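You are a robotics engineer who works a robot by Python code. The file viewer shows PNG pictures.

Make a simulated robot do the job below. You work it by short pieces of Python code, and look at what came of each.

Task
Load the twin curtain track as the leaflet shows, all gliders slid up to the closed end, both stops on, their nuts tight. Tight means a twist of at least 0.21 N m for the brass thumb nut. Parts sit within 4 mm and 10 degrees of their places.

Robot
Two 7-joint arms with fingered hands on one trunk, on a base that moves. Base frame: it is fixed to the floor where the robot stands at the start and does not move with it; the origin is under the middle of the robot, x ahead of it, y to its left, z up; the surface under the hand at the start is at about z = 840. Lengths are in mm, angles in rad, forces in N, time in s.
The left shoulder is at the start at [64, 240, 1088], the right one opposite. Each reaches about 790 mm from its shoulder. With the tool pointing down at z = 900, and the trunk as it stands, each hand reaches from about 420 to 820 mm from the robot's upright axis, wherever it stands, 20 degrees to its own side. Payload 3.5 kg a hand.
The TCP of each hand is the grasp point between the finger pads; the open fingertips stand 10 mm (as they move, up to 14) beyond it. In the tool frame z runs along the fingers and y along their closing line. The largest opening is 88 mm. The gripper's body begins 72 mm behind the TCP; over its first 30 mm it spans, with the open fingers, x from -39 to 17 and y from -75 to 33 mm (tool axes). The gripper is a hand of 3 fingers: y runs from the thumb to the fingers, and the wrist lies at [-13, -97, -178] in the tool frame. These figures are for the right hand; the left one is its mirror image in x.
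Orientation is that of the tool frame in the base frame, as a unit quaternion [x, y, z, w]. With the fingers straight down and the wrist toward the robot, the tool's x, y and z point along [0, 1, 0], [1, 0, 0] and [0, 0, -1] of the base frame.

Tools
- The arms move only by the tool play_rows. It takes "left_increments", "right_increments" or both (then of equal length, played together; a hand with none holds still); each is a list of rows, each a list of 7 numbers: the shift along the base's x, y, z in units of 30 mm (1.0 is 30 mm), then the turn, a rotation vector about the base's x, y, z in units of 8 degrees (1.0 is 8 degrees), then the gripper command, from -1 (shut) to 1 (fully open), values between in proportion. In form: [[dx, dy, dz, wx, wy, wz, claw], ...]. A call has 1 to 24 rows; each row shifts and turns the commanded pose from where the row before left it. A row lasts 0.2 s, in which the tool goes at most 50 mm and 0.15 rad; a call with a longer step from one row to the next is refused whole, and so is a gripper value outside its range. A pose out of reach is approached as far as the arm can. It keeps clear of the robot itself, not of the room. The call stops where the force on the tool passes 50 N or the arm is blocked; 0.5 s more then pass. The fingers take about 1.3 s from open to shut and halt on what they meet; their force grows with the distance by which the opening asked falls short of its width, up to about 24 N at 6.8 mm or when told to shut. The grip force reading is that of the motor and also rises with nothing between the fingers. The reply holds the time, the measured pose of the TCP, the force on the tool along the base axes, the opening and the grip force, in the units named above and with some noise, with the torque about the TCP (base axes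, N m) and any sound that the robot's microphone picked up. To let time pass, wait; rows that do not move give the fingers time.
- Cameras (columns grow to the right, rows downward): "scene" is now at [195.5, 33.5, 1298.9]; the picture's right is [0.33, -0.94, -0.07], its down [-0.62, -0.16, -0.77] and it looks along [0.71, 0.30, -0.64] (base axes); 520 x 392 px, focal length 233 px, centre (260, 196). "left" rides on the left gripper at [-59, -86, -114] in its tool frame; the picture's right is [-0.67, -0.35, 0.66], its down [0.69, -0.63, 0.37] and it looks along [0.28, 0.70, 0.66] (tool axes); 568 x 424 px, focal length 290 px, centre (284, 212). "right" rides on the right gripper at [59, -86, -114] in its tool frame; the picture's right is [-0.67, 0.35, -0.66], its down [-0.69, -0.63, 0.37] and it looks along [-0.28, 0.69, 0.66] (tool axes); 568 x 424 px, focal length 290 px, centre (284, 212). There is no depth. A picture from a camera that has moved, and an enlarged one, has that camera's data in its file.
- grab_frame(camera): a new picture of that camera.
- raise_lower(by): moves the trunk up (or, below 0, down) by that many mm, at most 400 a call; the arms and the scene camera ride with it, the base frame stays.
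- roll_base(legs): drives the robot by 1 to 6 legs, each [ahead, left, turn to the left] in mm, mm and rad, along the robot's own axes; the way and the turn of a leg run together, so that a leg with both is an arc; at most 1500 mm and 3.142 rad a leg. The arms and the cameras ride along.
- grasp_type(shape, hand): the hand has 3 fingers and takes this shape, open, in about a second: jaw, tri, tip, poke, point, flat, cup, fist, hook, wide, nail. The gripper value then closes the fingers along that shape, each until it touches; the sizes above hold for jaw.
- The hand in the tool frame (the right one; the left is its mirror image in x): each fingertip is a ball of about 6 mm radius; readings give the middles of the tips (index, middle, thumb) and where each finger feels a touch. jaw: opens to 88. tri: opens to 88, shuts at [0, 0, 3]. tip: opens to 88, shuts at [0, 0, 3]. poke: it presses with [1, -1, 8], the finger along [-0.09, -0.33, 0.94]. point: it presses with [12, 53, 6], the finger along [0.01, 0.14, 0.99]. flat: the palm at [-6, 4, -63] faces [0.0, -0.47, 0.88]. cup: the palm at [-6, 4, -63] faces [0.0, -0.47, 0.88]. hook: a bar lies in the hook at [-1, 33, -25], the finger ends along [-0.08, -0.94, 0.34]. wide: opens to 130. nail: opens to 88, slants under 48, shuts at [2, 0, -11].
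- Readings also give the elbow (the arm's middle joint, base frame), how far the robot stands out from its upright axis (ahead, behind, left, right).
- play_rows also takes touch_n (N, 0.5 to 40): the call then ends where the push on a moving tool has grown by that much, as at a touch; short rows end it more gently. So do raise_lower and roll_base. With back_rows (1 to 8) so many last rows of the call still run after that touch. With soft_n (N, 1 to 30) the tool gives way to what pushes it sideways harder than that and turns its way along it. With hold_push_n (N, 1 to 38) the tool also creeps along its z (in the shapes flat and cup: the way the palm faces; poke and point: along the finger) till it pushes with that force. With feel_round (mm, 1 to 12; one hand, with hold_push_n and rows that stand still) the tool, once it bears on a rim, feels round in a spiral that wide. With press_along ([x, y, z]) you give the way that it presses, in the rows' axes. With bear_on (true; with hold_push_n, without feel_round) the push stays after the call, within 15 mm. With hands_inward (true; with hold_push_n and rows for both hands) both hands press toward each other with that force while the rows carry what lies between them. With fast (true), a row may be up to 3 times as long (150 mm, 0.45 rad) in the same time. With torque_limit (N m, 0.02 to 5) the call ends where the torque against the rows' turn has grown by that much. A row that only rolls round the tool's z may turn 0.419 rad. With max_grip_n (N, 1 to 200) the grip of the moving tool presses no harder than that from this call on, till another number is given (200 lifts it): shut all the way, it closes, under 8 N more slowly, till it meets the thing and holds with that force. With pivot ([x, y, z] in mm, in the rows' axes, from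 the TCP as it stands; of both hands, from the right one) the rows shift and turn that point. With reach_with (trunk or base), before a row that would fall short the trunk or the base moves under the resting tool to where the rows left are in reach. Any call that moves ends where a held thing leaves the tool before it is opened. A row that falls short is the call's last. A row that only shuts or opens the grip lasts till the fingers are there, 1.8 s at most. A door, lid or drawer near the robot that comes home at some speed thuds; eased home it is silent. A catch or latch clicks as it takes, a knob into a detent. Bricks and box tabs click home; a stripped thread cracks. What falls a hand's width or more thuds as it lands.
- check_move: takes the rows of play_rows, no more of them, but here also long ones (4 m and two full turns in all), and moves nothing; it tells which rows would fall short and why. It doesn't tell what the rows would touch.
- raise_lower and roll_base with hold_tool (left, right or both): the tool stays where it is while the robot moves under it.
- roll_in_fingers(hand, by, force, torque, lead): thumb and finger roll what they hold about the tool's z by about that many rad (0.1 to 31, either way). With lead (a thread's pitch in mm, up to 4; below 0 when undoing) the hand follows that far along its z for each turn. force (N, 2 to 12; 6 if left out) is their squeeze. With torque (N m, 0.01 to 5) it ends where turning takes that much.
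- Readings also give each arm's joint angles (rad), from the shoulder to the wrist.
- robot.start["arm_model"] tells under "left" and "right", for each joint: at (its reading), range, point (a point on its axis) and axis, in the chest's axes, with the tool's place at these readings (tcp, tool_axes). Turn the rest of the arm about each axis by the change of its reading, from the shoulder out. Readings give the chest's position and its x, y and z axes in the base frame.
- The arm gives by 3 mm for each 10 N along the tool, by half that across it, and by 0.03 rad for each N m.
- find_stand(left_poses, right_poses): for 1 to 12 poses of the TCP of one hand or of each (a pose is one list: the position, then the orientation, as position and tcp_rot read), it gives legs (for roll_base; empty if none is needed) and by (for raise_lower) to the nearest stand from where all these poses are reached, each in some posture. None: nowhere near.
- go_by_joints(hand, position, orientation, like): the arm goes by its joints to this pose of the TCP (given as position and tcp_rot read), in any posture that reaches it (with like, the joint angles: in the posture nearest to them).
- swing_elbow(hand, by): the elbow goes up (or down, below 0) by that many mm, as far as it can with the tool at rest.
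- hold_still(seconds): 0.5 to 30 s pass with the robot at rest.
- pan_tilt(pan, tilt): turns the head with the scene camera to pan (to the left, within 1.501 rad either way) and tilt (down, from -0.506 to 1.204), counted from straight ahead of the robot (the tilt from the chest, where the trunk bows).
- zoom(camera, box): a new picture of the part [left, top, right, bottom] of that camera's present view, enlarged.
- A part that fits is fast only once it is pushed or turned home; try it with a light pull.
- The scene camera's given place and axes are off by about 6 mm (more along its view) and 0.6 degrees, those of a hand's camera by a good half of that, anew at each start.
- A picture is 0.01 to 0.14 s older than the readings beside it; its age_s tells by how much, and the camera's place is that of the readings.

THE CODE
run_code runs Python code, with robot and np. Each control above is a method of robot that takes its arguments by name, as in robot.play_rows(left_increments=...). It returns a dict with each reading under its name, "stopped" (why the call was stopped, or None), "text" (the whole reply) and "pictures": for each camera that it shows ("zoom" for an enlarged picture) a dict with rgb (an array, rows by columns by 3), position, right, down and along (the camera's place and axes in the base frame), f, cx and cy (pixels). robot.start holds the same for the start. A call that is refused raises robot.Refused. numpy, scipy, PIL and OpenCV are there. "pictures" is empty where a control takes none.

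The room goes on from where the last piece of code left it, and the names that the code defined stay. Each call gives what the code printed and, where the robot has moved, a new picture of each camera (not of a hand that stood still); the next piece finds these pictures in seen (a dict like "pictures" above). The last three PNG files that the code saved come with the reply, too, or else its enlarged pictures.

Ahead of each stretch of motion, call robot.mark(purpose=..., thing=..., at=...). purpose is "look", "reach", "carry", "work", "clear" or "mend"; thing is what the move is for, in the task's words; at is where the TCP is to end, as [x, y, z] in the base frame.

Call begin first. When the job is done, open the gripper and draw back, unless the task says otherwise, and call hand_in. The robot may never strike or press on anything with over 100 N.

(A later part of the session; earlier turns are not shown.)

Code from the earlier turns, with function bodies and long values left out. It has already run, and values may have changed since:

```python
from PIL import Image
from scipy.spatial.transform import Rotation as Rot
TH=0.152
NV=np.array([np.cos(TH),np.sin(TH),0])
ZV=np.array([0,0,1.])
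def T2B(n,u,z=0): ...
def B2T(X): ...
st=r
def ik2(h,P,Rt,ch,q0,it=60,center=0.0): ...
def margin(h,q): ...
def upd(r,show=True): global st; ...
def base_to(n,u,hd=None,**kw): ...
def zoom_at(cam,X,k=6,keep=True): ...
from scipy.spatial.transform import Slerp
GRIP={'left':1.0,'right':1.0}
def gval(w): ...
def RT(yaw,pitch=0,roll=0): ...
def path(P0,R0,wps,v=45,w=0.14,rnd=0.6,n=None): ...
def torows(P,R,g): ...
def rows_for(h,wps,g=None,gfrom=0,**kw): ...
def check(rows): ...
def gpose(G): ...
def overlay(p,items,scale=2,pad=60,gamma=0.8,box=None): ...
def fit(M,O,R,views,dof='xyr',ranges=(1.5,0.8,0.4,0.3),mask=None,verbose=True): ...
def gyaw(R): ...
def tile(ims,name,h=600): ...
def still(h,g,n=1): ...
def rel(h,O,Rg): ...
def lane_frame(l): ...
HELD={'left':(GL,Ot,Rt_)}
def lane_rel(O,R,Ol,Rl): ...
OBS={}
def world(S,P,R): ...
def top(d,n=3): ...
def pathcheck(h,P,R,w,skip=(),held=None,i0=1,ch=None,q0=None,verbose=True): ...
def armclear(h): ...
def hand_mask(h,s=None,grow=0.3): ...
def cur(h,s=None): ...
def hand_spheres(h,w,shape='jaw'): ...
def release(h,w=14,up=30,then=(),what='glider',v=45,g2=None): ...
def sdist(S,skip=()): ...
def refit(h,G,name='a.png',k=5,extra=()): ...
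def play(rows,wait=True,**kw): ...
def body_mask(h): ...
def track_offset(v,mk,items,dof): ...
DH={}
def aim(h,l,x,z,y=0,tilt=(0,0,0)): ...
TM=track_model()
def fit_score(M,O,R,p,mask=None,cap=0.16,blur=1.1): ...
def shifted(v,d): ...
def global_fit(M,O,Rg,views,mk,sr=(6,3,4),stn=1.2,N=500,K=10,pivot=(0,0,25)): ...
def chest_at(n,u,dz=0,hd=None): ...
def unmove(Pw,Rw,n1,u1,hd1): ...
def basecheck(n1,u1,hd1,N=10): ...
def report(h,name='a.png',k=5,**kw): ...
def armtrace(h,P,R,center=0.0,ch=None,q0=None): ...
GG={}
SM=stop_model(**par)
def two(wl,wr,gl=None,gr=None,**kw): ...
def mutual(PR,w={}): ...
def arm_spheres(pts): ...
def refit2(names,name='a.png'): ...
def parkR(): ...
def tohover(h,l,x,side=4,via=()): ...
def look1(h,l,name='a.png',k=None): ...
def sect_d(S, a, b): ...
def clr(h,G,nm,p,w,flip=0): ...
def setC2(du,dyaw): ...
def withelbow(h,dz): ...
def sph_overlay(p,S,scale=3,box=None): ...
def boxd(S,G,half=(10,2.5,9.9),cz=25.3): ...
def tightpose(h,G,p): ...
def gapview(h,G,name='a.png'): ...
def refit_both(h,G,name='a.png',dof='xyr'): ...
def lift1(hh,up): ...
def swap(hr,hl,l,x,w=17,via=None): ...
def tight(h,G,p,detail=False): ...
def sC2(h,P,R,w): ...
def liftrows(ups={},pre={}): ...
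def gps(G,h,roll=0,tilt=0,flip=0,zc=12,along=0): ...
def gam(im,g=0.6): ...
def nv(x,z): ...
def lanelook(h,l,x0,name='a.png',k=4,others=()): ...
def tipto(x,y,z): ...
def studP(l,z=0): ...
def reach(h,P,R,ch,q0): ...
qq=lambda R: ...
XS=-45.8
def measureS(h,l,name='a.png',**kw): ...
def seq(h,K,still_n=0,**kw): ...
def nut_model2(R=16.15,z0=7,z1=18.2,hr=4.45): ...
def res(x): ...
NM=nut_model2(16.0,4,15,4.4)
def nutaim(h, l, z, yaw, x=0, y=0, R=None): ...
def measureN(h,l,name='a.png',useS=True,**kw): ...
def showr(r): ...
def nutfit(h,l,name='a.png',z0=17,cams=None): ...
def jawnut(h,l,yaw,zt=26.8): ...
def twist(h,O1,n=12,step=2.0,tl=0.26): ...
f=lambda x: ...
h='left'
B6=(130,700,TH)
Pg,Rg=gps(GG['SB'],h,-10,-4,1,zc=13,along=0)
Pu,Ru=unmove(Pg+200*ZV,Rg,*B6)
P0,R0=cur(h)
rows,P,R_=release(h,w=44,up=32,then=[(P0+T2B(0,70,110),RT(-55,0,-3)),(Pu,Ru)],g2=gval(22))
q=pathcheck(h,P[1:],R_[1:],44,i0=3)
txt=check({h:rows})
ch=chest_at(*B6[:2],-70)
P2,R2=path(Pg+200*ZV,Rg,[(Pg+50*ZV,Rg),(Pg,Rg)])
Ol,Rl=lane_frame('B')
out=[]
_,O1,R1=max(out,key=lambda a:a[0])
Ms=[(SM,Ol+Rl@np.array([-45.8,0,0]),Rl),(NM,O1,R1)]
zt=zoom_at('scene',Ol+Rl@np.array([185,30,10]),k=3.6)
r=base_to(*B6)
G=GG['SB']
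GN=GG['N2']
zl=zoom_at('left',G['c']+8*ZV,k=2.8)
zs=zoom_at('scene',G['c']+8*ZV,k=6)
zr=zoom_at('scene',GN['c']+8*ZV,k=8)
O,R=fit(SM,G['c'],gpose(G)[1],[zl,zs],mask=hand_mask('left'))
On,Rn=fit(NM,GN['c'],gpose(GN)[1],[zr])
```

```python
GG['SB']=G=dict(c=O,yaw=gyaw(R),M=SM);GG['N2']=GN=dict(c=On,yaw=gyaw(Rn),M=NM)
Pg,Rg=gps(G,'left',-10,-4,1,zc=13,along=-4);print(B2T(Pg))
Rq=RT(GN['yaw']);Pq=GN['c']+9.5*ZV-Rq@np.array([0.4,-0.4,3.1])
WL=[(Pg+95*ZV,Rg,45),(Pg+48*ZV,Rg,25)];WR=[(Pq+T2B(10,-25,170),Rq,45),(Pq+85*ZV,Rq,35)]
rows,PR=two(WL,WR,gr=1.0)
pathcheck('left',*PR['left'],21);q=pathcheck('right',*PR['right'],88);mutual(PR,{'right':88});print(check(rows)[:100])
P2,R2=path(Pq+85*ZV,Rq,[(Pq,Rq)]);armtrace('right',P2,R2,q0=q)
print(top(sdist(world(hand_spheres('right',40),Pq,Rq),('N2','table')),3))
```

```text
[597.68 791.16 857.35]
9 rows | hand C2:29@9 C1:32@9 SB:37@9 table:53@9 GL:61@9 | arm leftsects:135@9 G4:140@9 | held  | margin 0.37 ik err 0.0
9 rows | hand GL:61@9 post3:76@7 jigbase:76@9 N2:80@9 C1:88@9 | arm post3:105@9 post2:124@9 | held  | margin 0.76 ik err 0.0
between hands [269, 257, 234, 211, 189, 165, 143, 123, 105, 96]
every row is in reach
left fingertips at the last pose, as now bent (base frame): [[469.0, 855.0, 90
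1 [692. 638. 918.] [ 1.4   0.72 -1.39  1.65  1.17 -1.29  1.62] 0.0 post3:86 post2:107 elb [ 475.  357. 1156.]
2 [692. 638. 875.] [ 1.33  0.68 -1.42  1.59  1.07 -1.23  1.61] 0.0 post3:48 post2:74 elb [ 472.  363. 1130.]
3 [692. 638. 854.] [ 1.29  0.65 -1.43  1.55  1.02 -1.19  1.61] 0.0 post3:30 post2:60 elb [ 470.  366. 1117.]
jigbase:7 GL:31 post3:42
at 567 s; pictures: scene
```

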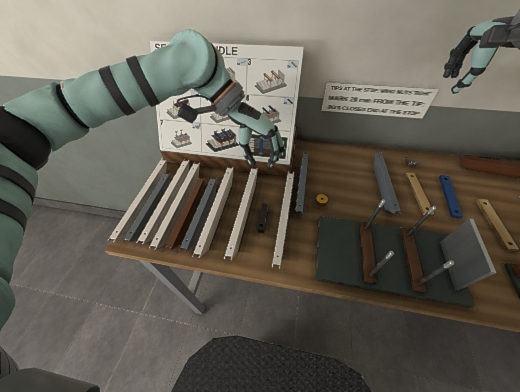

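```python
r=play(rows);print(r['stopped'])
r=upd(robot.grasp_type(shape='tip',hand='right'));GRIP['right']=1.0;print(st['right_fingertips'],st['left_fingertips'])
GS=refit2({'left':'SB'})
z1=zoom_at('right',GN['c']+10*ZV,k=5);On,Rn=fit(NM,GN['c'],gpose(GN)[1],[z1],dof='xyr',mask=hand_mask('right'));print(B2T(On),gyaw(Rn))
Image.fromarray(overlay(z1,[(NM,On,Rn)],pad=80)).save('b.png')
GN=dict(c=On,yaw=gyaw(Rn),M=NM);G=GS['left']
Pg,Rg=gps(G,'left',-10,-4,1,zc=13,along=-4);Rq=RT(GN['yaw']);Pq=GN['c']+9.5*ZV-Rq@np.array([0.4,-0.4,3.1])
WL=[(Pg+30*ZV,Rg,9),(Pg,Rg,8)];WR=[(Pq+30*ZV,Rq,22),(Pq,Rq,9)]
rows,PR=two(WL,WR,gr=gval(40),rnd=0.3)
pathcheck('left',*PR['left'],20.5);pathcheck('right',*PR['right'],41);mutual(PR,{'right':45});print(check(rows)[:100])
```

```text
left T [597.37 793.7  904.2 ] yaw/pitch/roll [-87.63  -3.99 -10.08] w 20.3 gf 0.0 F [-0.02 -0.1   0.3 ] q [ 1.11  0.87 -1.1   1.56  2.27 -1.22 -0.47] elb [ 429.26 1099.68 1109.9 ]
right T [693.88 638.5  939.7 ] yaw/pitch/roll [10.26 -0.03  0.16] w 87.1 gf 0.2 F [1.06 0.34 0.5 ] q [ 1.45  0.76 -1.4   1.68  1.23 -1.31  1.62] elb [ 475.72  356.18 1177.3 ]
  off aim [-0.96  2.19  0.07]
  off aim [ 1.55 -0.72  1.25]
None
[[0.1, 49.0, 2.5], [-8.0, -3.1, -37.5], [-0.2, -49.6, 1.8]] [[-5.3, 16.6, 4.1], [8.8, 17.5, 3.4], [-0.1, -17.7, 3.3]]
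refit [142, 142, 142, 142, 142] [602.69 791.89 841.  ] 92.2 moved [-0.41 -0.07  0.  ]
arm C3:148 G4:152 C2:154 | hand C2:27 C1:33 SB:37 table:52
fit n 203 inliers 196 med 0.0
[691.28 637.62 841.3 ] 9.95517692861289
7 rows | hand SB:2@6 table:5@7 C2:7@7 C1:8@7 GL:44@7 | arm C3:98@7 G4:101@7 | held  | margin 0.6 ik err 0.0
7 rows | hand table:3@7 N2:4@6 jigbase:6@7 GL:31@7 post3:41@7 | arm post3:30@7 post2:59@7 | held  | margin 0.85 ik err 0.0
between hands [100, 95, 87, 80, 78, 77, 77, 76]
every row is in reach
left fingertips at the last pose, as now bent (base frame): [[469.0, 853.0, 85
at 571 s; pictures: scene, right, left, a.png, b.png
```

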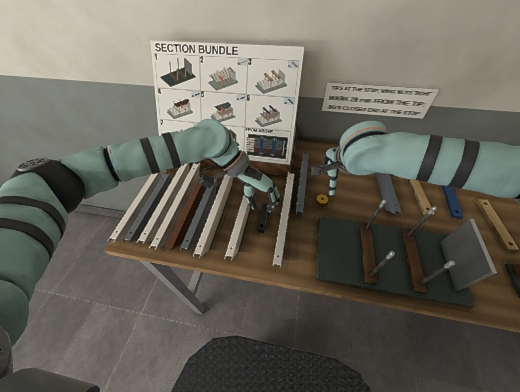

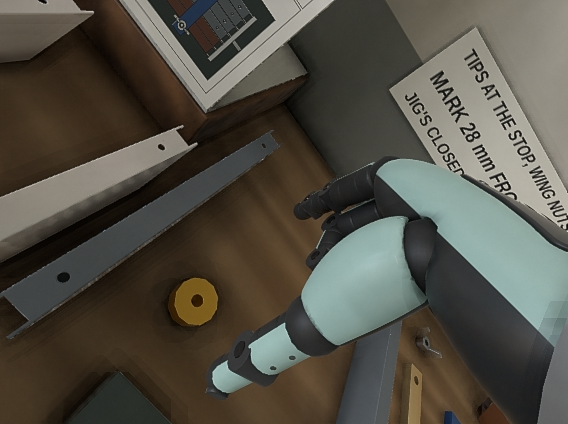

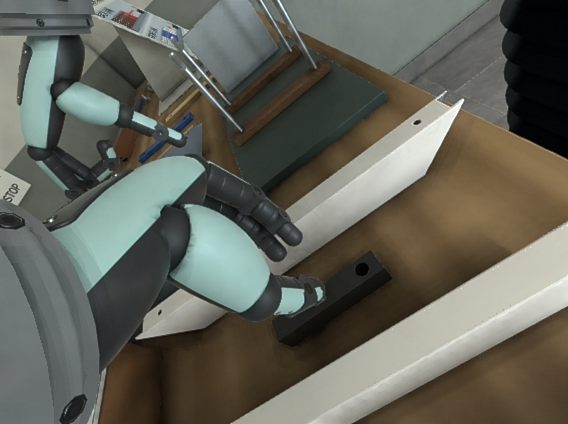

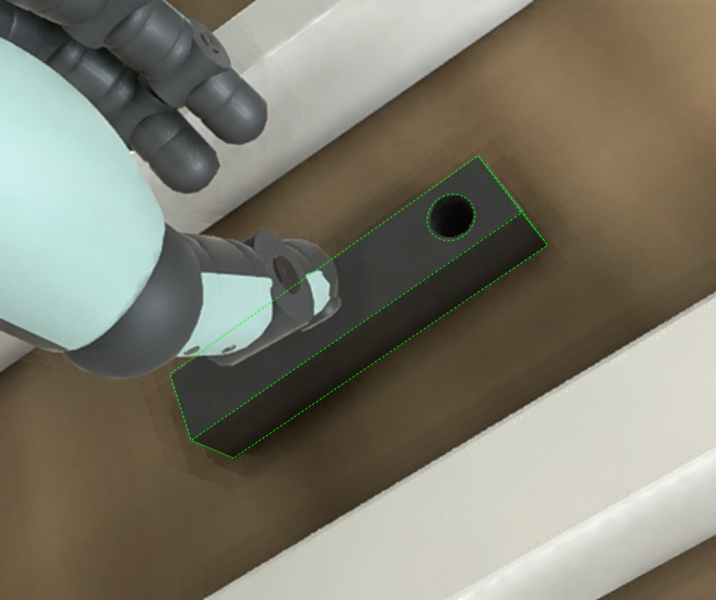

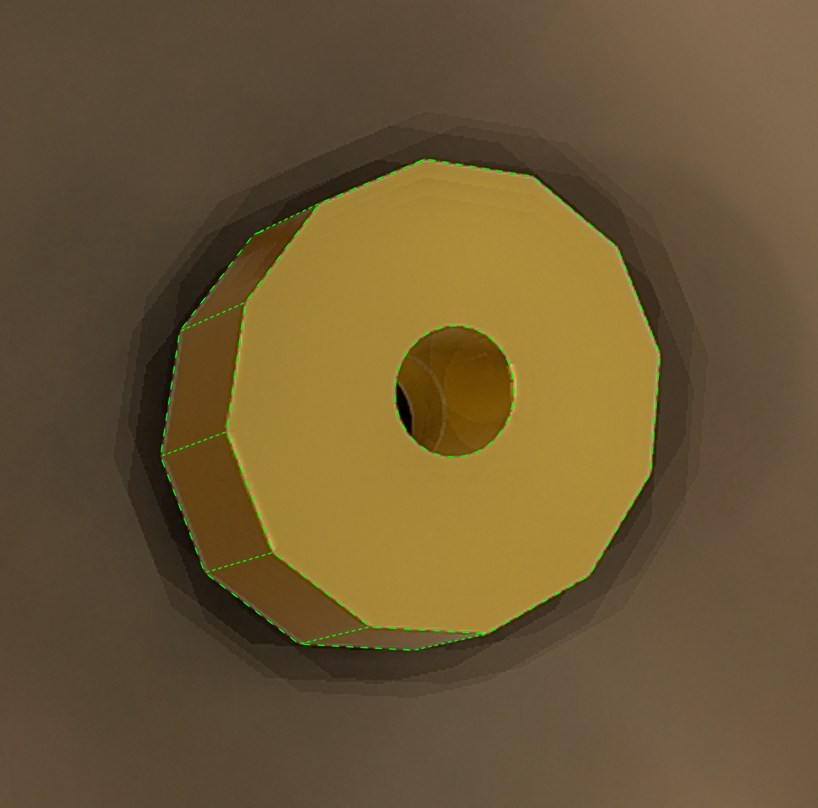

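```python
r=play(rows,touch_n=3);print(r['stopped'])
G=refit('left',G,'a.png',k=2.4);armclear('left');armclear('right')
Ot,Rt_=rel('left',*gpose(G));print('L tips',((np.array(st['left_fingertips'])-Ot)@Rt_).round(1).tolist())
z1=zoom_at('right',GN['c']+10*ZV,k=4);On,Rn=fit(NM,GN['c'],gpose(GN)[1],[z1],dof='xyzr',mask=hand_mask('right'));print(B2T(On),gyaw(Rn))
Ot,Rt_=rel('right',On,Rn);print('R tips',((np.array(st['right_fingertips'])-Ot)@Rt_).round(1).tolist())
tile([np.array(Image.open('a.png')),overlay(z1,[(NM,On,Rn)],scale=2,box=[0,0,568,424])],'a.png',650)
```

```text
left T [598.78 789.74 858.  ] yaw/pitch/roll [-87.63  -3.99 -10.08] w 20.3 gf 0.0 F [-0.14 -0.28  1.  ] q [ 1.04  0.8  -1.11  1.47  2.21 -1.18 -0.56] elb [ 428.47 1089.28 1082.6 ]
right T [691.32 637.68 853.5 ] yaw/pitch/roll [9.68 0.07 0.09] w 39.4 gf 0.1 F [ 0.02 -0.51 -0.1 ] q [ 1.3   0.66 -1.44  1.57  1.01 -1.2   1.63] elb [ 469.89  365.06 1121.3 ]
  off aim [-0.07 -1.96 -0.07]
  off aim [-0.52  1.25 -0.34]
None
refit [91, 91, 91, 91, 91] [602.25 792.11 841.  ] 92.3 moved [-0.43  0.22  0.  ]
arm C3:102 G4:108 C2:108 | hand SB:-0 table:5 C1:6 C2:9
arm post3:34 post2:60 post0:65 | hand N2:3 table:3 jigbase:6 GL:30
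L tips [[-11.1, -19.5, 14.3], [2.9, -20.6, 12.6], [-5.8, 14.7, 11.8]]
fit n 154 inliers 139 med 0.01
[690.46 639.73 840.96] 9.714284557885943
R tips [[1.2, 26.7, 8.4], [9.5, -2.3, 53.2], [1.2, -27.3, 9.5]]
at 575 s; pictures: scene, right, left, a.png
```

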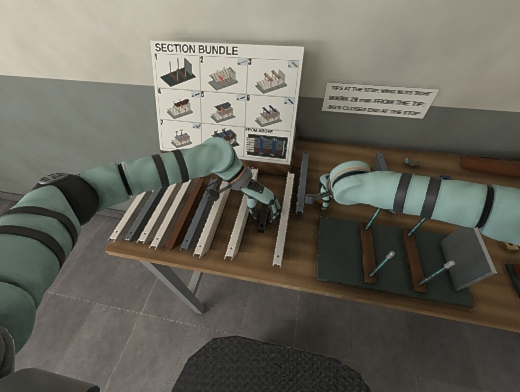

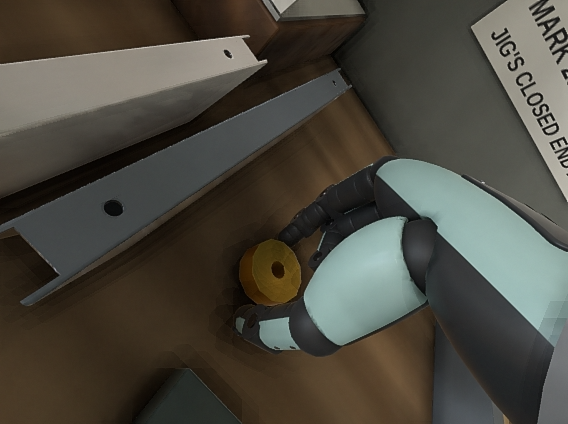

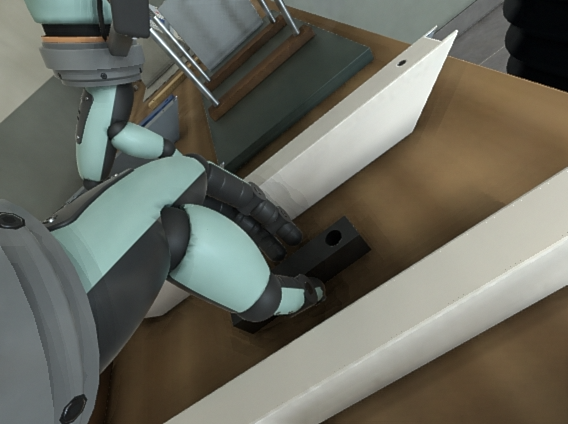

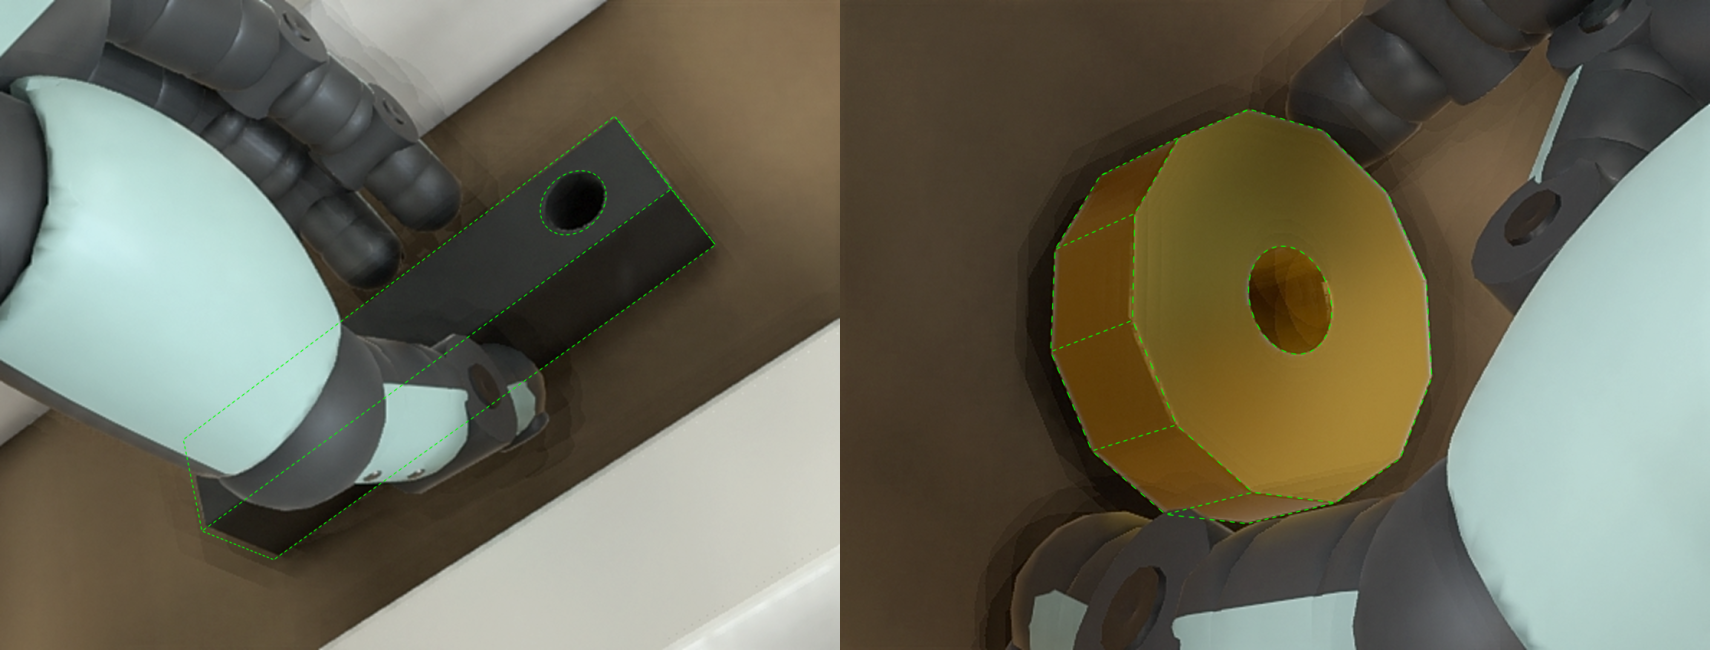

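```python
Pl,Rl0=cur('left');Pr,Rr0=cur('right')
dl=gpose(G)[1]@np.array([0,2.3,-0.3]);dr=Rn@np.array([-1.2,0.3,1.2])
rows={'left':torows(np.array([Pl,Pl+dl]),Rot.from_matrix([Rl0]*2),GRIP['left'])+still('left',gval(8)),'right':torows(np.array([Pr,Pr+dr]),Rot.from_matrix([Rr0]*2),GRIP['right'])+still('right',gval(20))}
r=play(rows,max_grip_n=8);print(r['stopped'])
for hh in('left','right'):print(st[hh+'_fingertips'],st.get(hh+'_touch'))
G=refit('left',G,'a.png',k=2.4);im1=np.array(Image.open('a.png'));HELD['left']=(SM,)+rel('left',*gpose(G));HELD['right']=(NM,)+rel('right',On,Rn)
Ot,Rt_=HELD['left'][1:];print('L tips',((np.array(st['left_fingertips'])-Ot)@Rt_).round(1).tolist())
report('right','a.png',k=4,sr=(2,2,3),stn=0.7,N=150,pivot=(0,0,10));print('axis',B2T((cur('right')[1]@HELD['right'][2])[:,2]))
tile([im1,np.array(Image.open('a.png'))],'a.png',600);OBS.pop('SB',None);OBS.pop('N2',None)
# stands for the front lane work
qL=np.array([1.66,-0.08,-1.57,1.18,1.3,-1.35,2.16]);qR=np.array([1.19,1.17,-1.44,2.05,0.91,-1.32,1.76]);DH['left']=np.zeros(3);DH['right']=np.zeros(3)
M_,Ot,Rt_=HELD['left'];Ol,Rl=lane_frame('F');Rp=Rl@Rt_.T;Pp=Ol+Rl@np.array([-45.8,0,0])-Rp@Ot;print('left at place',B2T(Pp),B2T(Rp[:,1]),B2T(Rp[:,2]))
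def nat(h,P,R,ch,q0):
    q,e,pts=ik2(h,P,R,ch,q0,it=60,center=0.1);return round(margin(h,q),2),round(e),round(B2T(pts[3])[1]),round(sdist(arm_spheres(pts))['sidewall'])
for b in[(75,60),(75,80),(75,100),(75,120),(50,100),(50,130)]:
    ch=chest_at(*b,-70);print(b,'L',nat('left',Pp,Rp,ch,qL),'R',[(y,nat('right',studP('F',33),RT(y),ch,qR)) for y in(45,20,0,-20)])
```

```text
left T [598.8  791.86 856.9 ] yaw/pitch/roll [-87.63  -3.99 -10.08] w 12.6 gf 8.0 F [-0.7 -0.6 -0.1] q [ 1.04  0.81 -1.1   1.47  2.21 -1.19 -0.56] elb [ 425.42 1092.48 1081.7 ]
right T [691.68 639.34 854.8 ] yaw/pitch/roll [9.68 0.07 0.09] w 27.4 gf 3.3 F [0.13 0.18 0.3 ] q [ 1.3   0.66 -1.44  1.57  1.02 -1.2   1.63] elb [ 468.39  366.5  1124.9 ]
  off aim [ 0.59 -0.85  1.38]
  off aim [-1.02 -0.12 -0.36]
None
[[-4.9, 12.2, 3.2], [9.4, 11.9, 2.5], [-1.2, -12.4, 2.3]] [[-4.8, 7.8, 3.0], [9.3, 8.0, 3.0], [-0.2, -8.5, 2.9]]
[[0.1, 18.7, 2.7], [-8.6, -2.4, -44.9], [0.3, -20.9, 2.0]] [[-2.4, 15.1, 2.5], None, [-1.8, -16.2, 2.0]]
refit [120, 120, 42, 42, 26] [603.36 789.67 841.  ] 91.6 moved [ 1.11 -2.45  0.  ]
L tips [[-10.9, -11.3, 15.9], [3.3, -11.0, 14.1], [-7.4, 13.3, 14.5]]
scores [69, 68, 68, 68, 68, 68, 68]
tips in part frame [[-1.8, 19.6, 11.3], [6.7, -1.2, 59.1], [-1.9, -20.0, 12.2]] normal in tool [-0.    1.   -0.01]
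axis [-0.   -0.01  1.  ]
left at place [ 503.38 -159.95  872.66] [1.   0.02 0.07] [ 0.07 -0.17 -0.98]
(75, 60) L (0.29, 0, 155, 341) R [(45, (0.4, 0, -442, 3)), (20, (0.27, 0, -446, -1)), (0, (0.22, 0, -437, 8)), (-20, (0.23, 0, -420, 25))]
(75, 80) L (0.21, 0, 156, 341) R [(45, (0.42, 0, -425, 20)), (20, (0.29, 0, -432, 13)), (0, (0.23, 0, -425, 20)), (-20, (0.22, 0, -411, 34))]
(75, 100) L (0.13, 0, 155, 341) R [(45, (0.45, 0, -407, 38)), (20, (0.31, 0, -416, 29)), (0, (0.24, 0, -412, 33)), (-20, (0.23, 0, -400, 45))]
(75, 120) L (0.04, 0, 154, 341) R [(45, (0.49, 0, -388, 57)), (20, (0.34, 0, -400, 45)), (0, (0.26, 0, -397, 48)), (-20, (0.24, 0, -388, 57))]
(50, 100) L (0.12, 0, 152, 341) R [(45, (0.55, 0, -398, 47)), (20, (0.4, 0, -410, 35)), (0, (0.33, 0, -406, 39)), (-20, (0.32, 0, -394, 51))]
(50, 130) L (0.01, 46, 157, 359) R [(45, (0.53, 0, -369, 76)), (20, (0.44, 0, -386, 59)), (0, (0.36, 0, -384, 61)), (-20, (0.34, 0, -375, 70))]
at 576 s; pictures: scene, right, left, a.png
```

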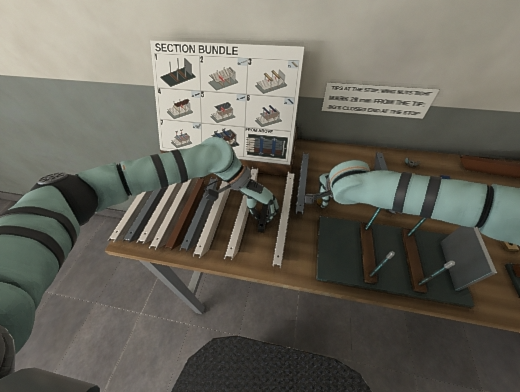

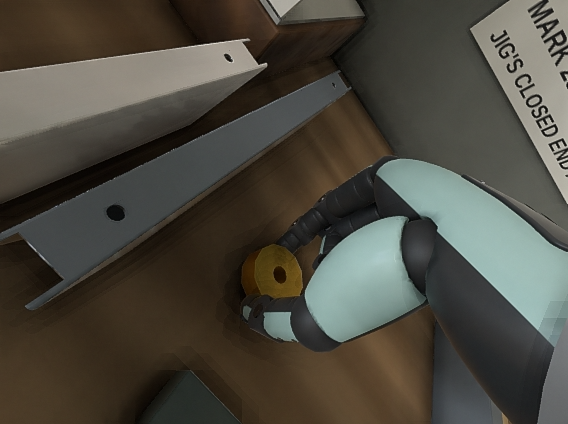

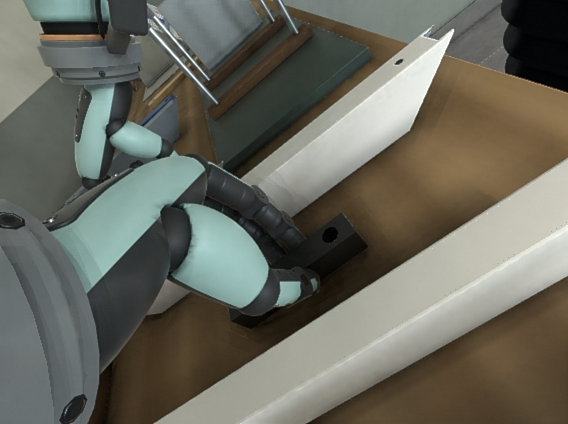

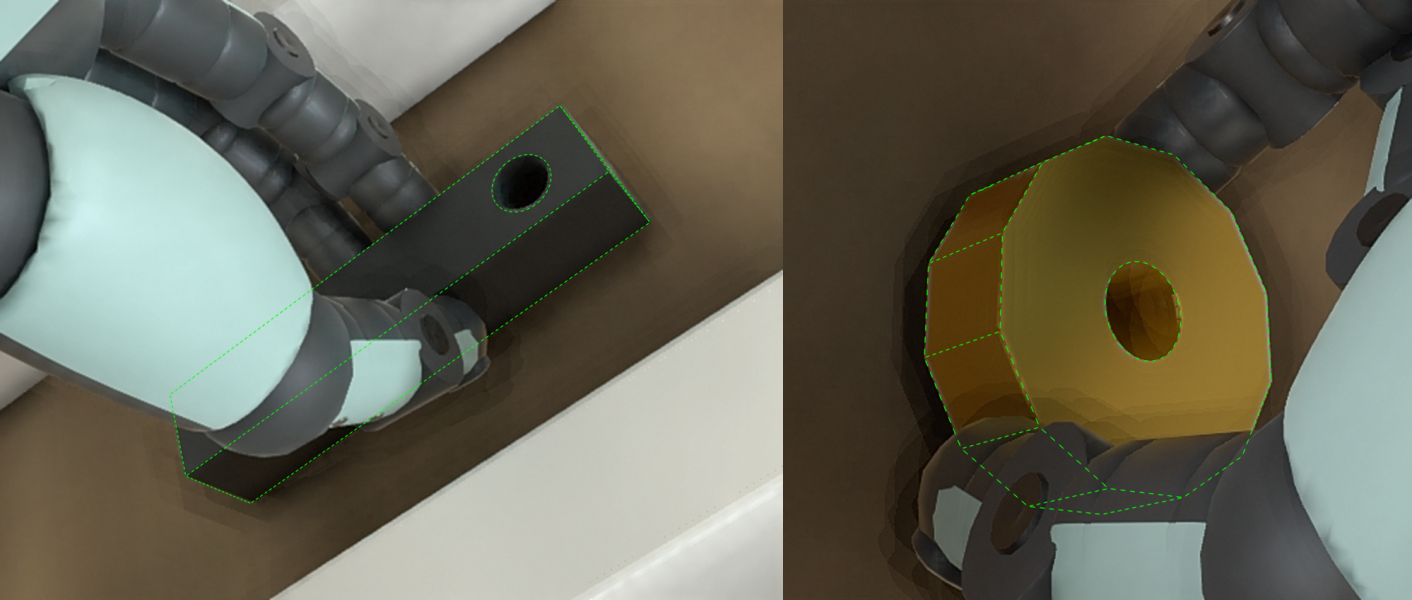

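```python
r=play({'right':still('right',gval(20),2)},max_grip_n=8);print(st['right_fingertips'],st.get('right_touch'))
report('right','a.png',k=4,sr=(2,2,3),stn=0.7,N=150,pivot=(0,0,10));print('axis',B2T((cur('right')[1]@HELD['right'][2])[:,2]))
Pl,Rl0=cur('left');Pr,Rr0=cur('right');x,y,hd=st['robot x, y, heading'];b=B2T([x,y,0])
Pk,Rk=T2B(b[0]+615,b[1]-245,1165),RT(8,-10,0)
PT=T2B(b[0]+480,b[1]+150,1065)
WL=[(Pl+T2B(0,0.5,25),Rl0,12),(Pl+T2B(0,1,62),Rl0,20),(Pl+T2B(0,15,130),Slerp([0,1],Rot.from_matrix([Rl0,Rp]))(0.35).as_matrix()),(PT,Rp)]
WR=[(Pr+T2B(0,0,25),Rr0,10),(Pr+T2B(0,0,70),Rr0,18),(Pr+T2B(15,-40,190),Rr0,28),(Pk,Rk,28)]
rows,PR=two(WL,WR,rnd=0.3)
pathcheck('left',*PR['left'],12,held=HELD['left'],i0=1);pathcheck('right',*PR['right'],26,held=HELD['right'],i0=2);mutual(PR);print(check(rows)[:100])
```

```text
right T [691.68 639.34 854.9 ] yaw/pitch/roll [9.68 0.07 0.09] w 27.8 gf 3.5 F [ 0.11  0.69 -0.1 ] q [ 1.3   0.66 -1.44  1.57  1.02 -1.2   1.63] elb [ 468.39  366.5  1124.9 ]
  off aim [ 0. -0.  0.]
[[0.1, 18.7, 2.7], [-8.2, -2.9, -46.5], [0.3, -20.9, 2.0]] [[-0.8, 16.1, 3.0], None, [-2.5, -16.1, 2.7]]
scores [77, 77, 77, 73, 71, 71, 71]
tips in part frame [[-1.2, 19.6, 11.3], [6.5, -1.9, 60.6], [-1.9, -20.0, 12.1]] normal in tool [ 0.01  1.   -0.  ]
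axis [ 0.   -0.01  1.  ]
18 rows | hand table:8@1 C2:10@1 C1:13@1 GL:50@1 C3:73@1 | arm C3:100@1 G4:106@1 | held table:1@1 C2:37@4 C1:39@1 | margin 0.3 ik err 0.0
18 rows | hand table:13@2 jigbase:16@2 GL:31@2 post3:48@2 C1:67@2 | arm post3:40@2 post2:66@2 | held table:13@2 jigbase:24@2 GL:36@2 | margin 0.8 ik err 0.0
between hands [76, 76, 75, 75, 74, 75, 82, 98, 114, 130, 149, 173, 200, 226, 253, 273, 285, 297, 302]
every row is in reach
left fingertips at the last pose, as now bent (base frame): [[491.0, 930.0, 10
at 577 s; pictures: scene, a.png
```

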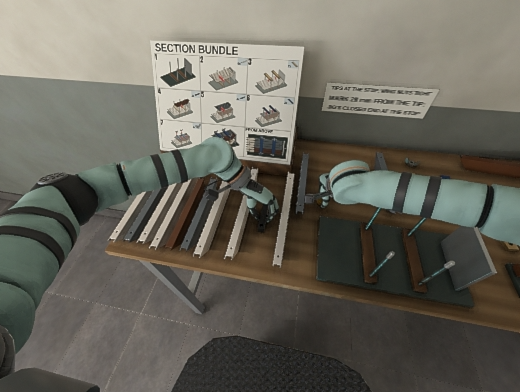

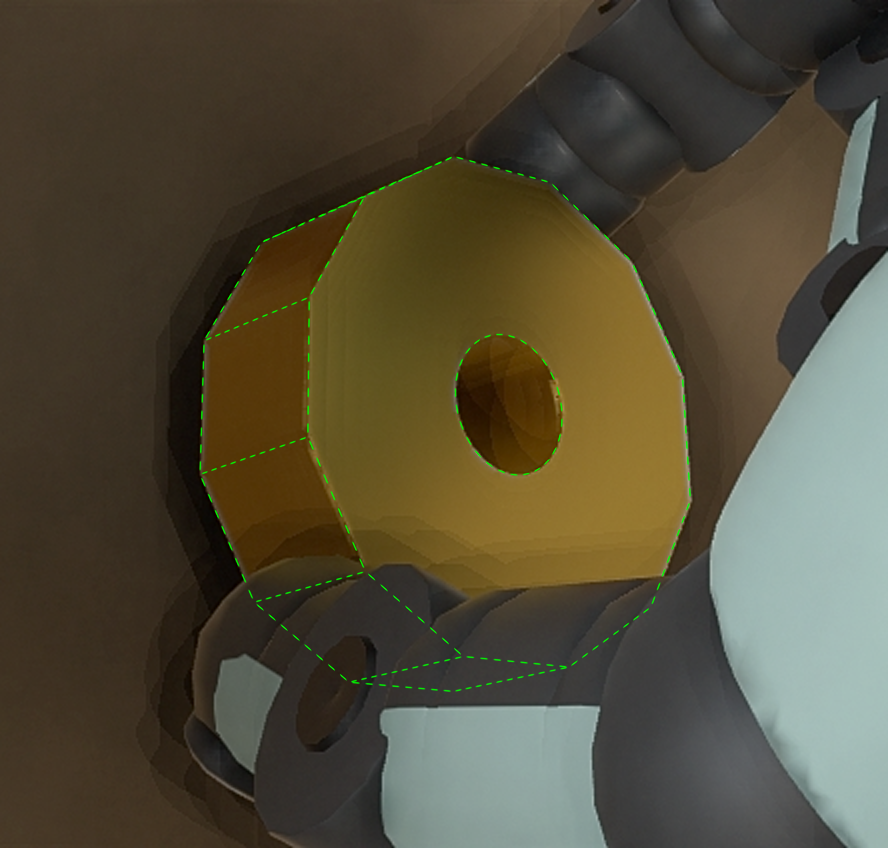

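```python
r=play({'right':still('right',-1.0)},max_grip_n=10);print(st['right_fingertips'],st.get('right_touch'));print([x for x in r['text'].split('\n') if ':' not in x or len(x)>110])
report('right','a.png',k=4,sr=(2,2,3),stn=0.7,N=150,pivot=(0,0,10));print('axis',B2T((cur('right')[1]@HELD['right'][2])[:,2]))
```

```text
right T [691.68 639.34 854.9 ] yaw/pitch/roll [9.68 0.07 0.09] w 27.5 gf 4.7 F [ 1.16 -0.38  0.4 ] q [ 1.3   0.66 -1.44  1.57  1.02 -1.2   1.63] elb [ 468.39  366.5  1124.9 ]
  off aim [0.  0.  0.1]
[[0.1, 18.7, 2.7], [-8.2, -2.9, -46.5], [0.3, -20.9, 2.0]] [[-1.7, 14.6, 3.3], None, [-2.7, -16.1, 2.3]]
[]
scores [80, 80, 73, 73, 73, 72, 72]
tips in part frame [[-0.9, 19.6, 11.3], [6.8, -1.7, 60.7], [-1.7, -19.9, 12.3]] normal in tool [ 0.01  1.   -0.01]
axis [-0.   -0.01  1.  ]
at 577 s; pictures: scene, a.png
```

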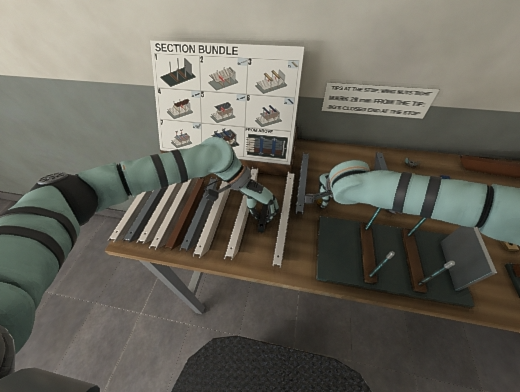

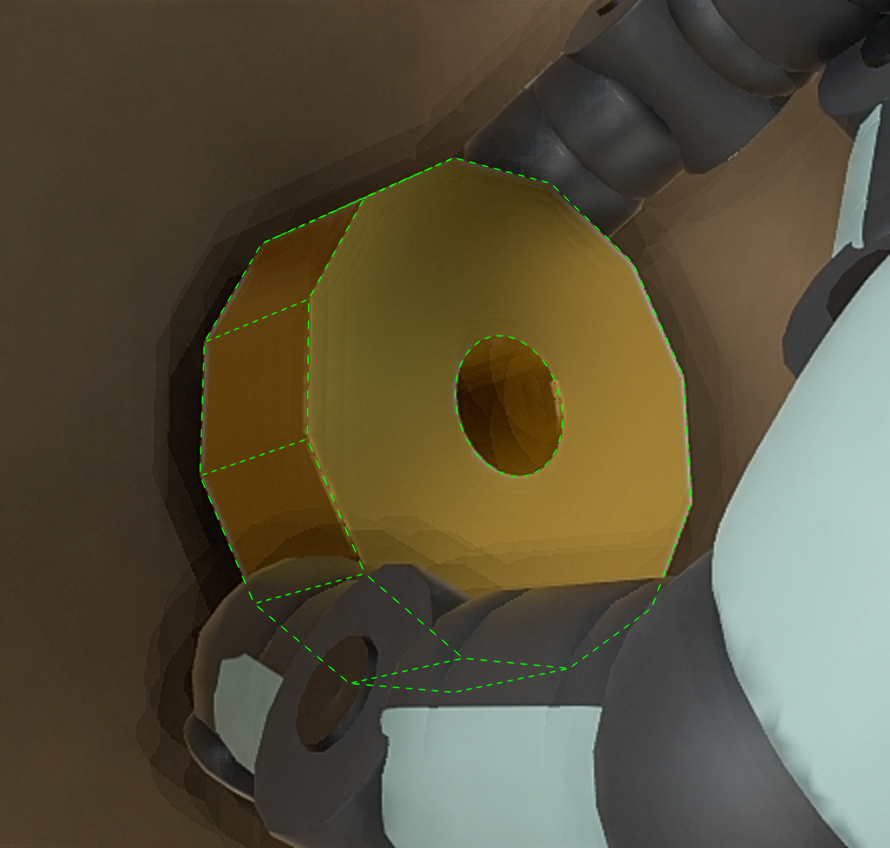

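```python
rows,PR=two(WL,WR,rnd=0.3)
robot.mark(purpose='carry',thing='second black stop and brass thumb nut',at=[float(v) for v in Pp])
r=play(rows);print(r['stopped'])
report('left','a.png',k=2.4,sr=(2,2,2),stn=0.8,N=200,pivot=(-4,0,12));im1=np.array(Image.open('a.png'))
report('right','a.png',k=4,sr=(3,3,3),stn=0.7,N=200,pivot=(0,0,10));print('nut axis in tool',HELD['right'][2][:,2])
tile([im1,np.array(Image.open('a.png'))],'a.png',600)
LS=(72,62,TH);basecheck(*LS)
```

```text
left T [ 615.5  850.  1067.7] yaw/pitch/roll [  0.59  -3.82 -10.16] w 13.1 gf 8.5 F [-0.3   0.05 -0.5 ] q [ 1.49  1.27 -1.21  2.22  1.44 -1.43  1.9 ] elb [ 393.4  1157.48 1243.7 ]
right T [ 750.75  455.68 1165.8 ] yaw/pitch/roll [  7.94 -10.01   0.01] w 24.2 gf 10.1 F [ 0.95  0.26 -0.1 ] q [ 1.59  1.24 -1.13  1.61  1.64 -1.29  1.06] elb [ 398.36  253.4  1267.5 ]
  off aim [ 0.61 -0.45  1.93]
  off aim [ 0.13 -1.64  2.03]
None
scores [108, 108, 105, 104, 104, 104, 104]
tips in part frame [[-11.0, -10.9, 16.2], [3.2, -11.3, 14.3], [-6.7, 13.6, 14.1]] normal in tool [-0.05 -0.99 -0.09]
scores [70, 70, 70, 66, 65, 65, 65]
tips in part frame [[-2.6, 19.0, 11.7], [4.9, -1.1, 63.2], [-2.2, -18.8, 12.4]] normal in tool [ 0.01  1.   -0.  ]
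nut axis in tool [-0.03 -0.   -1.  ]
left during base move: post3:72 post1:73 jigplate:87 post0:99
right during base move: sidewall:57 leaflet_top:61 leaflet:64 prop:103
at 582 s; pictures: scene, right, left, a.png
```

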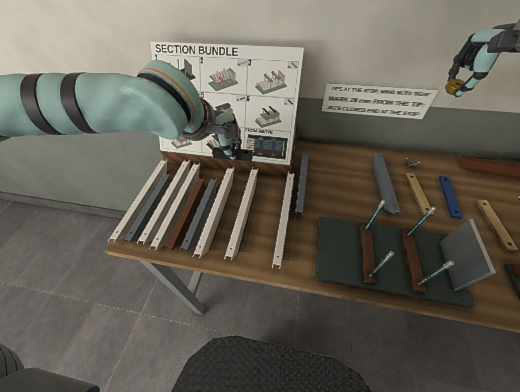

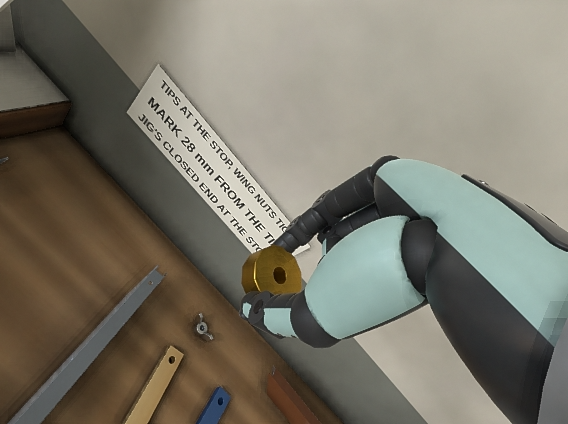

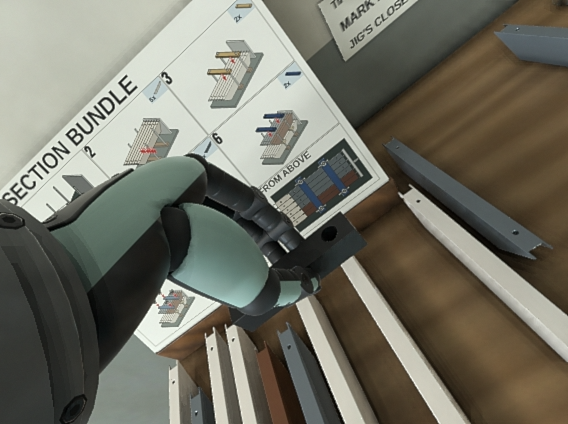

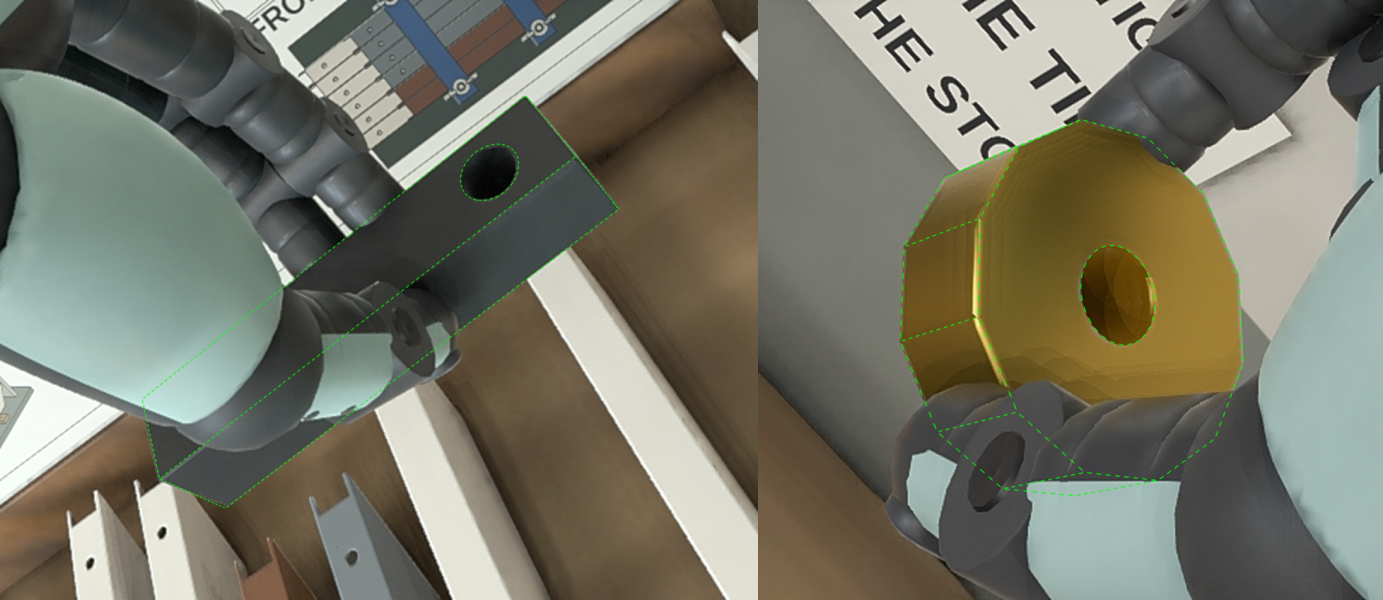

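```python
r=base_to(*LS);print(r['stopped'])
h='left';l='F';DH[h]=np.zeros(3)
Ph,Rh=aim(h,l,XS,41)
W=[(Ph+T2B(-3,45,85),Rh,45),(Ph+T2B(0,3,28),Rh,30),(Ph,Rh,15)]
rows,P,R_=rows_for(h,W);pathcheck(h,P,R_,12,held=HELD[h]);print(check({h:rows})[:100])
print(check({h:rows_for(h,W+[aim(h,l,XS,7,tilt=(-4,0,0)),aim(h,l,XS,0)])[0]})[:200])
Pr,Rr=cur('right');mutual({'left':(P,R_),'right':(np.repeat(Pr[None],len(P),0),Rot.from_matrix([Rr]*len(P)))})
```

```text
base [68.1  60.18] 0.155 out [651.0, 262.0, 525.0, 510.0]
None
13 rows | hand studF:24@13 nutB:35@13 trackF:37@13 studB:48@13 stopB:49@13 | arm gF:174@13 studF:184@13 | held studF:9@13 trackF:30@13 nutB:36@13 | margin 0.3 ik err 0.0
every row is in reach
left fingertips at the last pose, as now bent (base frame): [[535.0, -88.0, 91
every row is in reach
left fingertips at the last pose, as now bent (base frame): [[535.0, -88.0, 872.0], [534.0, -74.0, 869.0], [511.0, -87.0, 870.0]]
between hands [303, 287, 256, 229, 207, 191, 180, 164, 156, 161, 171, 182, 192, 197]
at 586 s; pictures: scene, right, left
```

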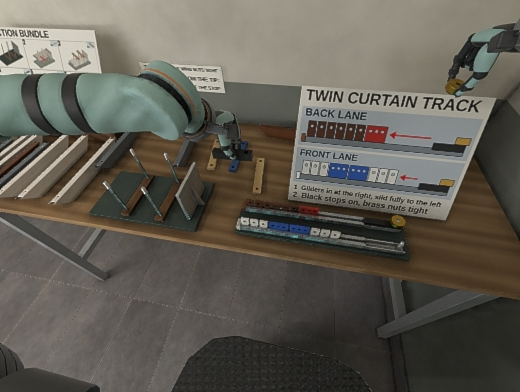

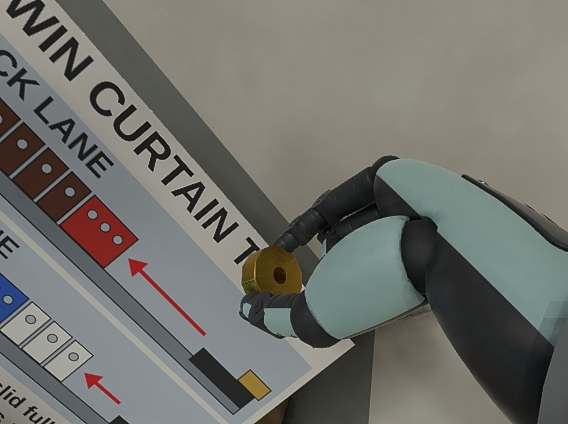

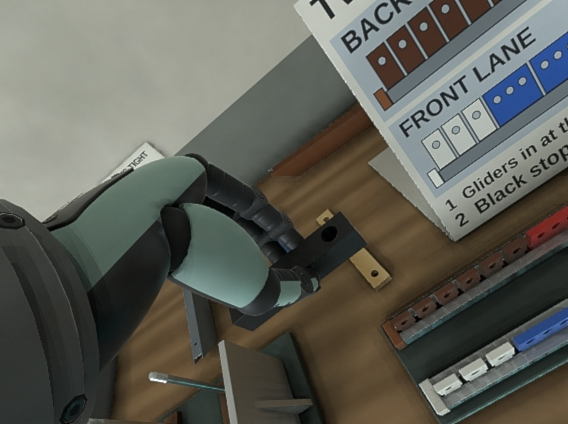

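```python
robot.mark(purpose='carry',thing='black stop',at=[float(v) for v in aim(h,l,XS,0)[0]])
r=play({h:rows});print(r['stopped'])
def measureS2(h,l,name='a.png',**kw):
    M,Ot,Rt_=HELD[h];P,R=cur(h);O,Rg=P+R@Ot,R@Rt_;Ol,Rl=lane_frame(l);mk0=hand_mask(h);mkb=body_mask(h);cen=O+Rg@M.P.mean(0)
    Ob=lane_frame('B')[0];others=[(SM,Ob+Rl@np.array([-45.8,0,0]),Rl),(NM,Ob+Rl@np.array([-75.8,0,17.5]),Rl)]
    zA=zoom_at(h,(cen+Ol+Rl@np.array([-50,0,15]))/2,k=2.3);zw=zoom_at(h,lane_frame('F')[0]-30*Rl[:,0]+20*NV,k=1.6);zs=zoom_at('scene',(cen+Ol+Rl@np.array([-45,0,15]))/2,k=6)
    dh=track_offset(zw,mkb,[(M,O,Rg)]+others,'xyz');ds=track_offset(zs,mkb,[(M,O,Rg)]+others,[0,1])
    if np.linalg.norm(ds)>2:ds=ds*0
    zs2=shifted(zs,ds-dh)
    O1,R1=global_fit(M,O,Rg,[zA,zs2],lambda p,X,uv:(mkb if p['cam']=='scene' else mk0)(p,X,uv),**{**dict(sr=(1.5,1.5,1.5),stn=0.7,N=150,pivot=(0,0,12)),**kw})
    HELD[h]=(M,)+rel(h,O1,R1);DH[h]=dh
    pos,ang=lane_rel(O1,R1,Ol+dh,Rl);hole=Rl.T@(O1+R1@M.hole-Ol-dh)
    print('track seen',Rl.T@dh,Rl.T@ds,'| part in lane',pos,ang,'hole',hole,'tips',((np.array(st[h+'_fingertips'])-HELD[h][1])@HELD[h][2]).round(1).tolist())
    F=lane_frame('F')[0]+dh
    tile([overlay(zs2,[(M,O1,R1),(TM,F,Rl)],scale=3,box=[80,40,440,350]),overlay(zA,[(M,O1,R1),(TM,F,Rl)],box=[0,0,568,424])],name,750)
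    return pos,ang
pos,ang=measureS2(h,l)
```

```text
left T [ 503.09 -162.55  913.4 ] yaw/pitch/roll [-1.29 -5.71 -9.97] w 13.1 gf 8.0 F [-0.07  0.21  0.4 ] q [ 1.59 -0.05 -1.5   1.33  1.14 -1.62  2.4 ] elb [ 398.64  166.05 1144.4 ]
  off aim [ 1.44 -3.38  1.15]
None
scores [93, 93, 93, 93, 92, 81, 65]
track seen [ 3.37 -5.37 -5.85] [0. 0. 0.] | part in lane [-52.39   3.8   47.91] [ 0.43  0.61 -0.68] hole [-82.39   4.15  48.23] tips [[-11.2, -10.8, 16.2], [3.0, -11.0, 14.6], [-5.1, 13.6, 13.8]]
at 589 s; pictures: scene, left, a.png
```

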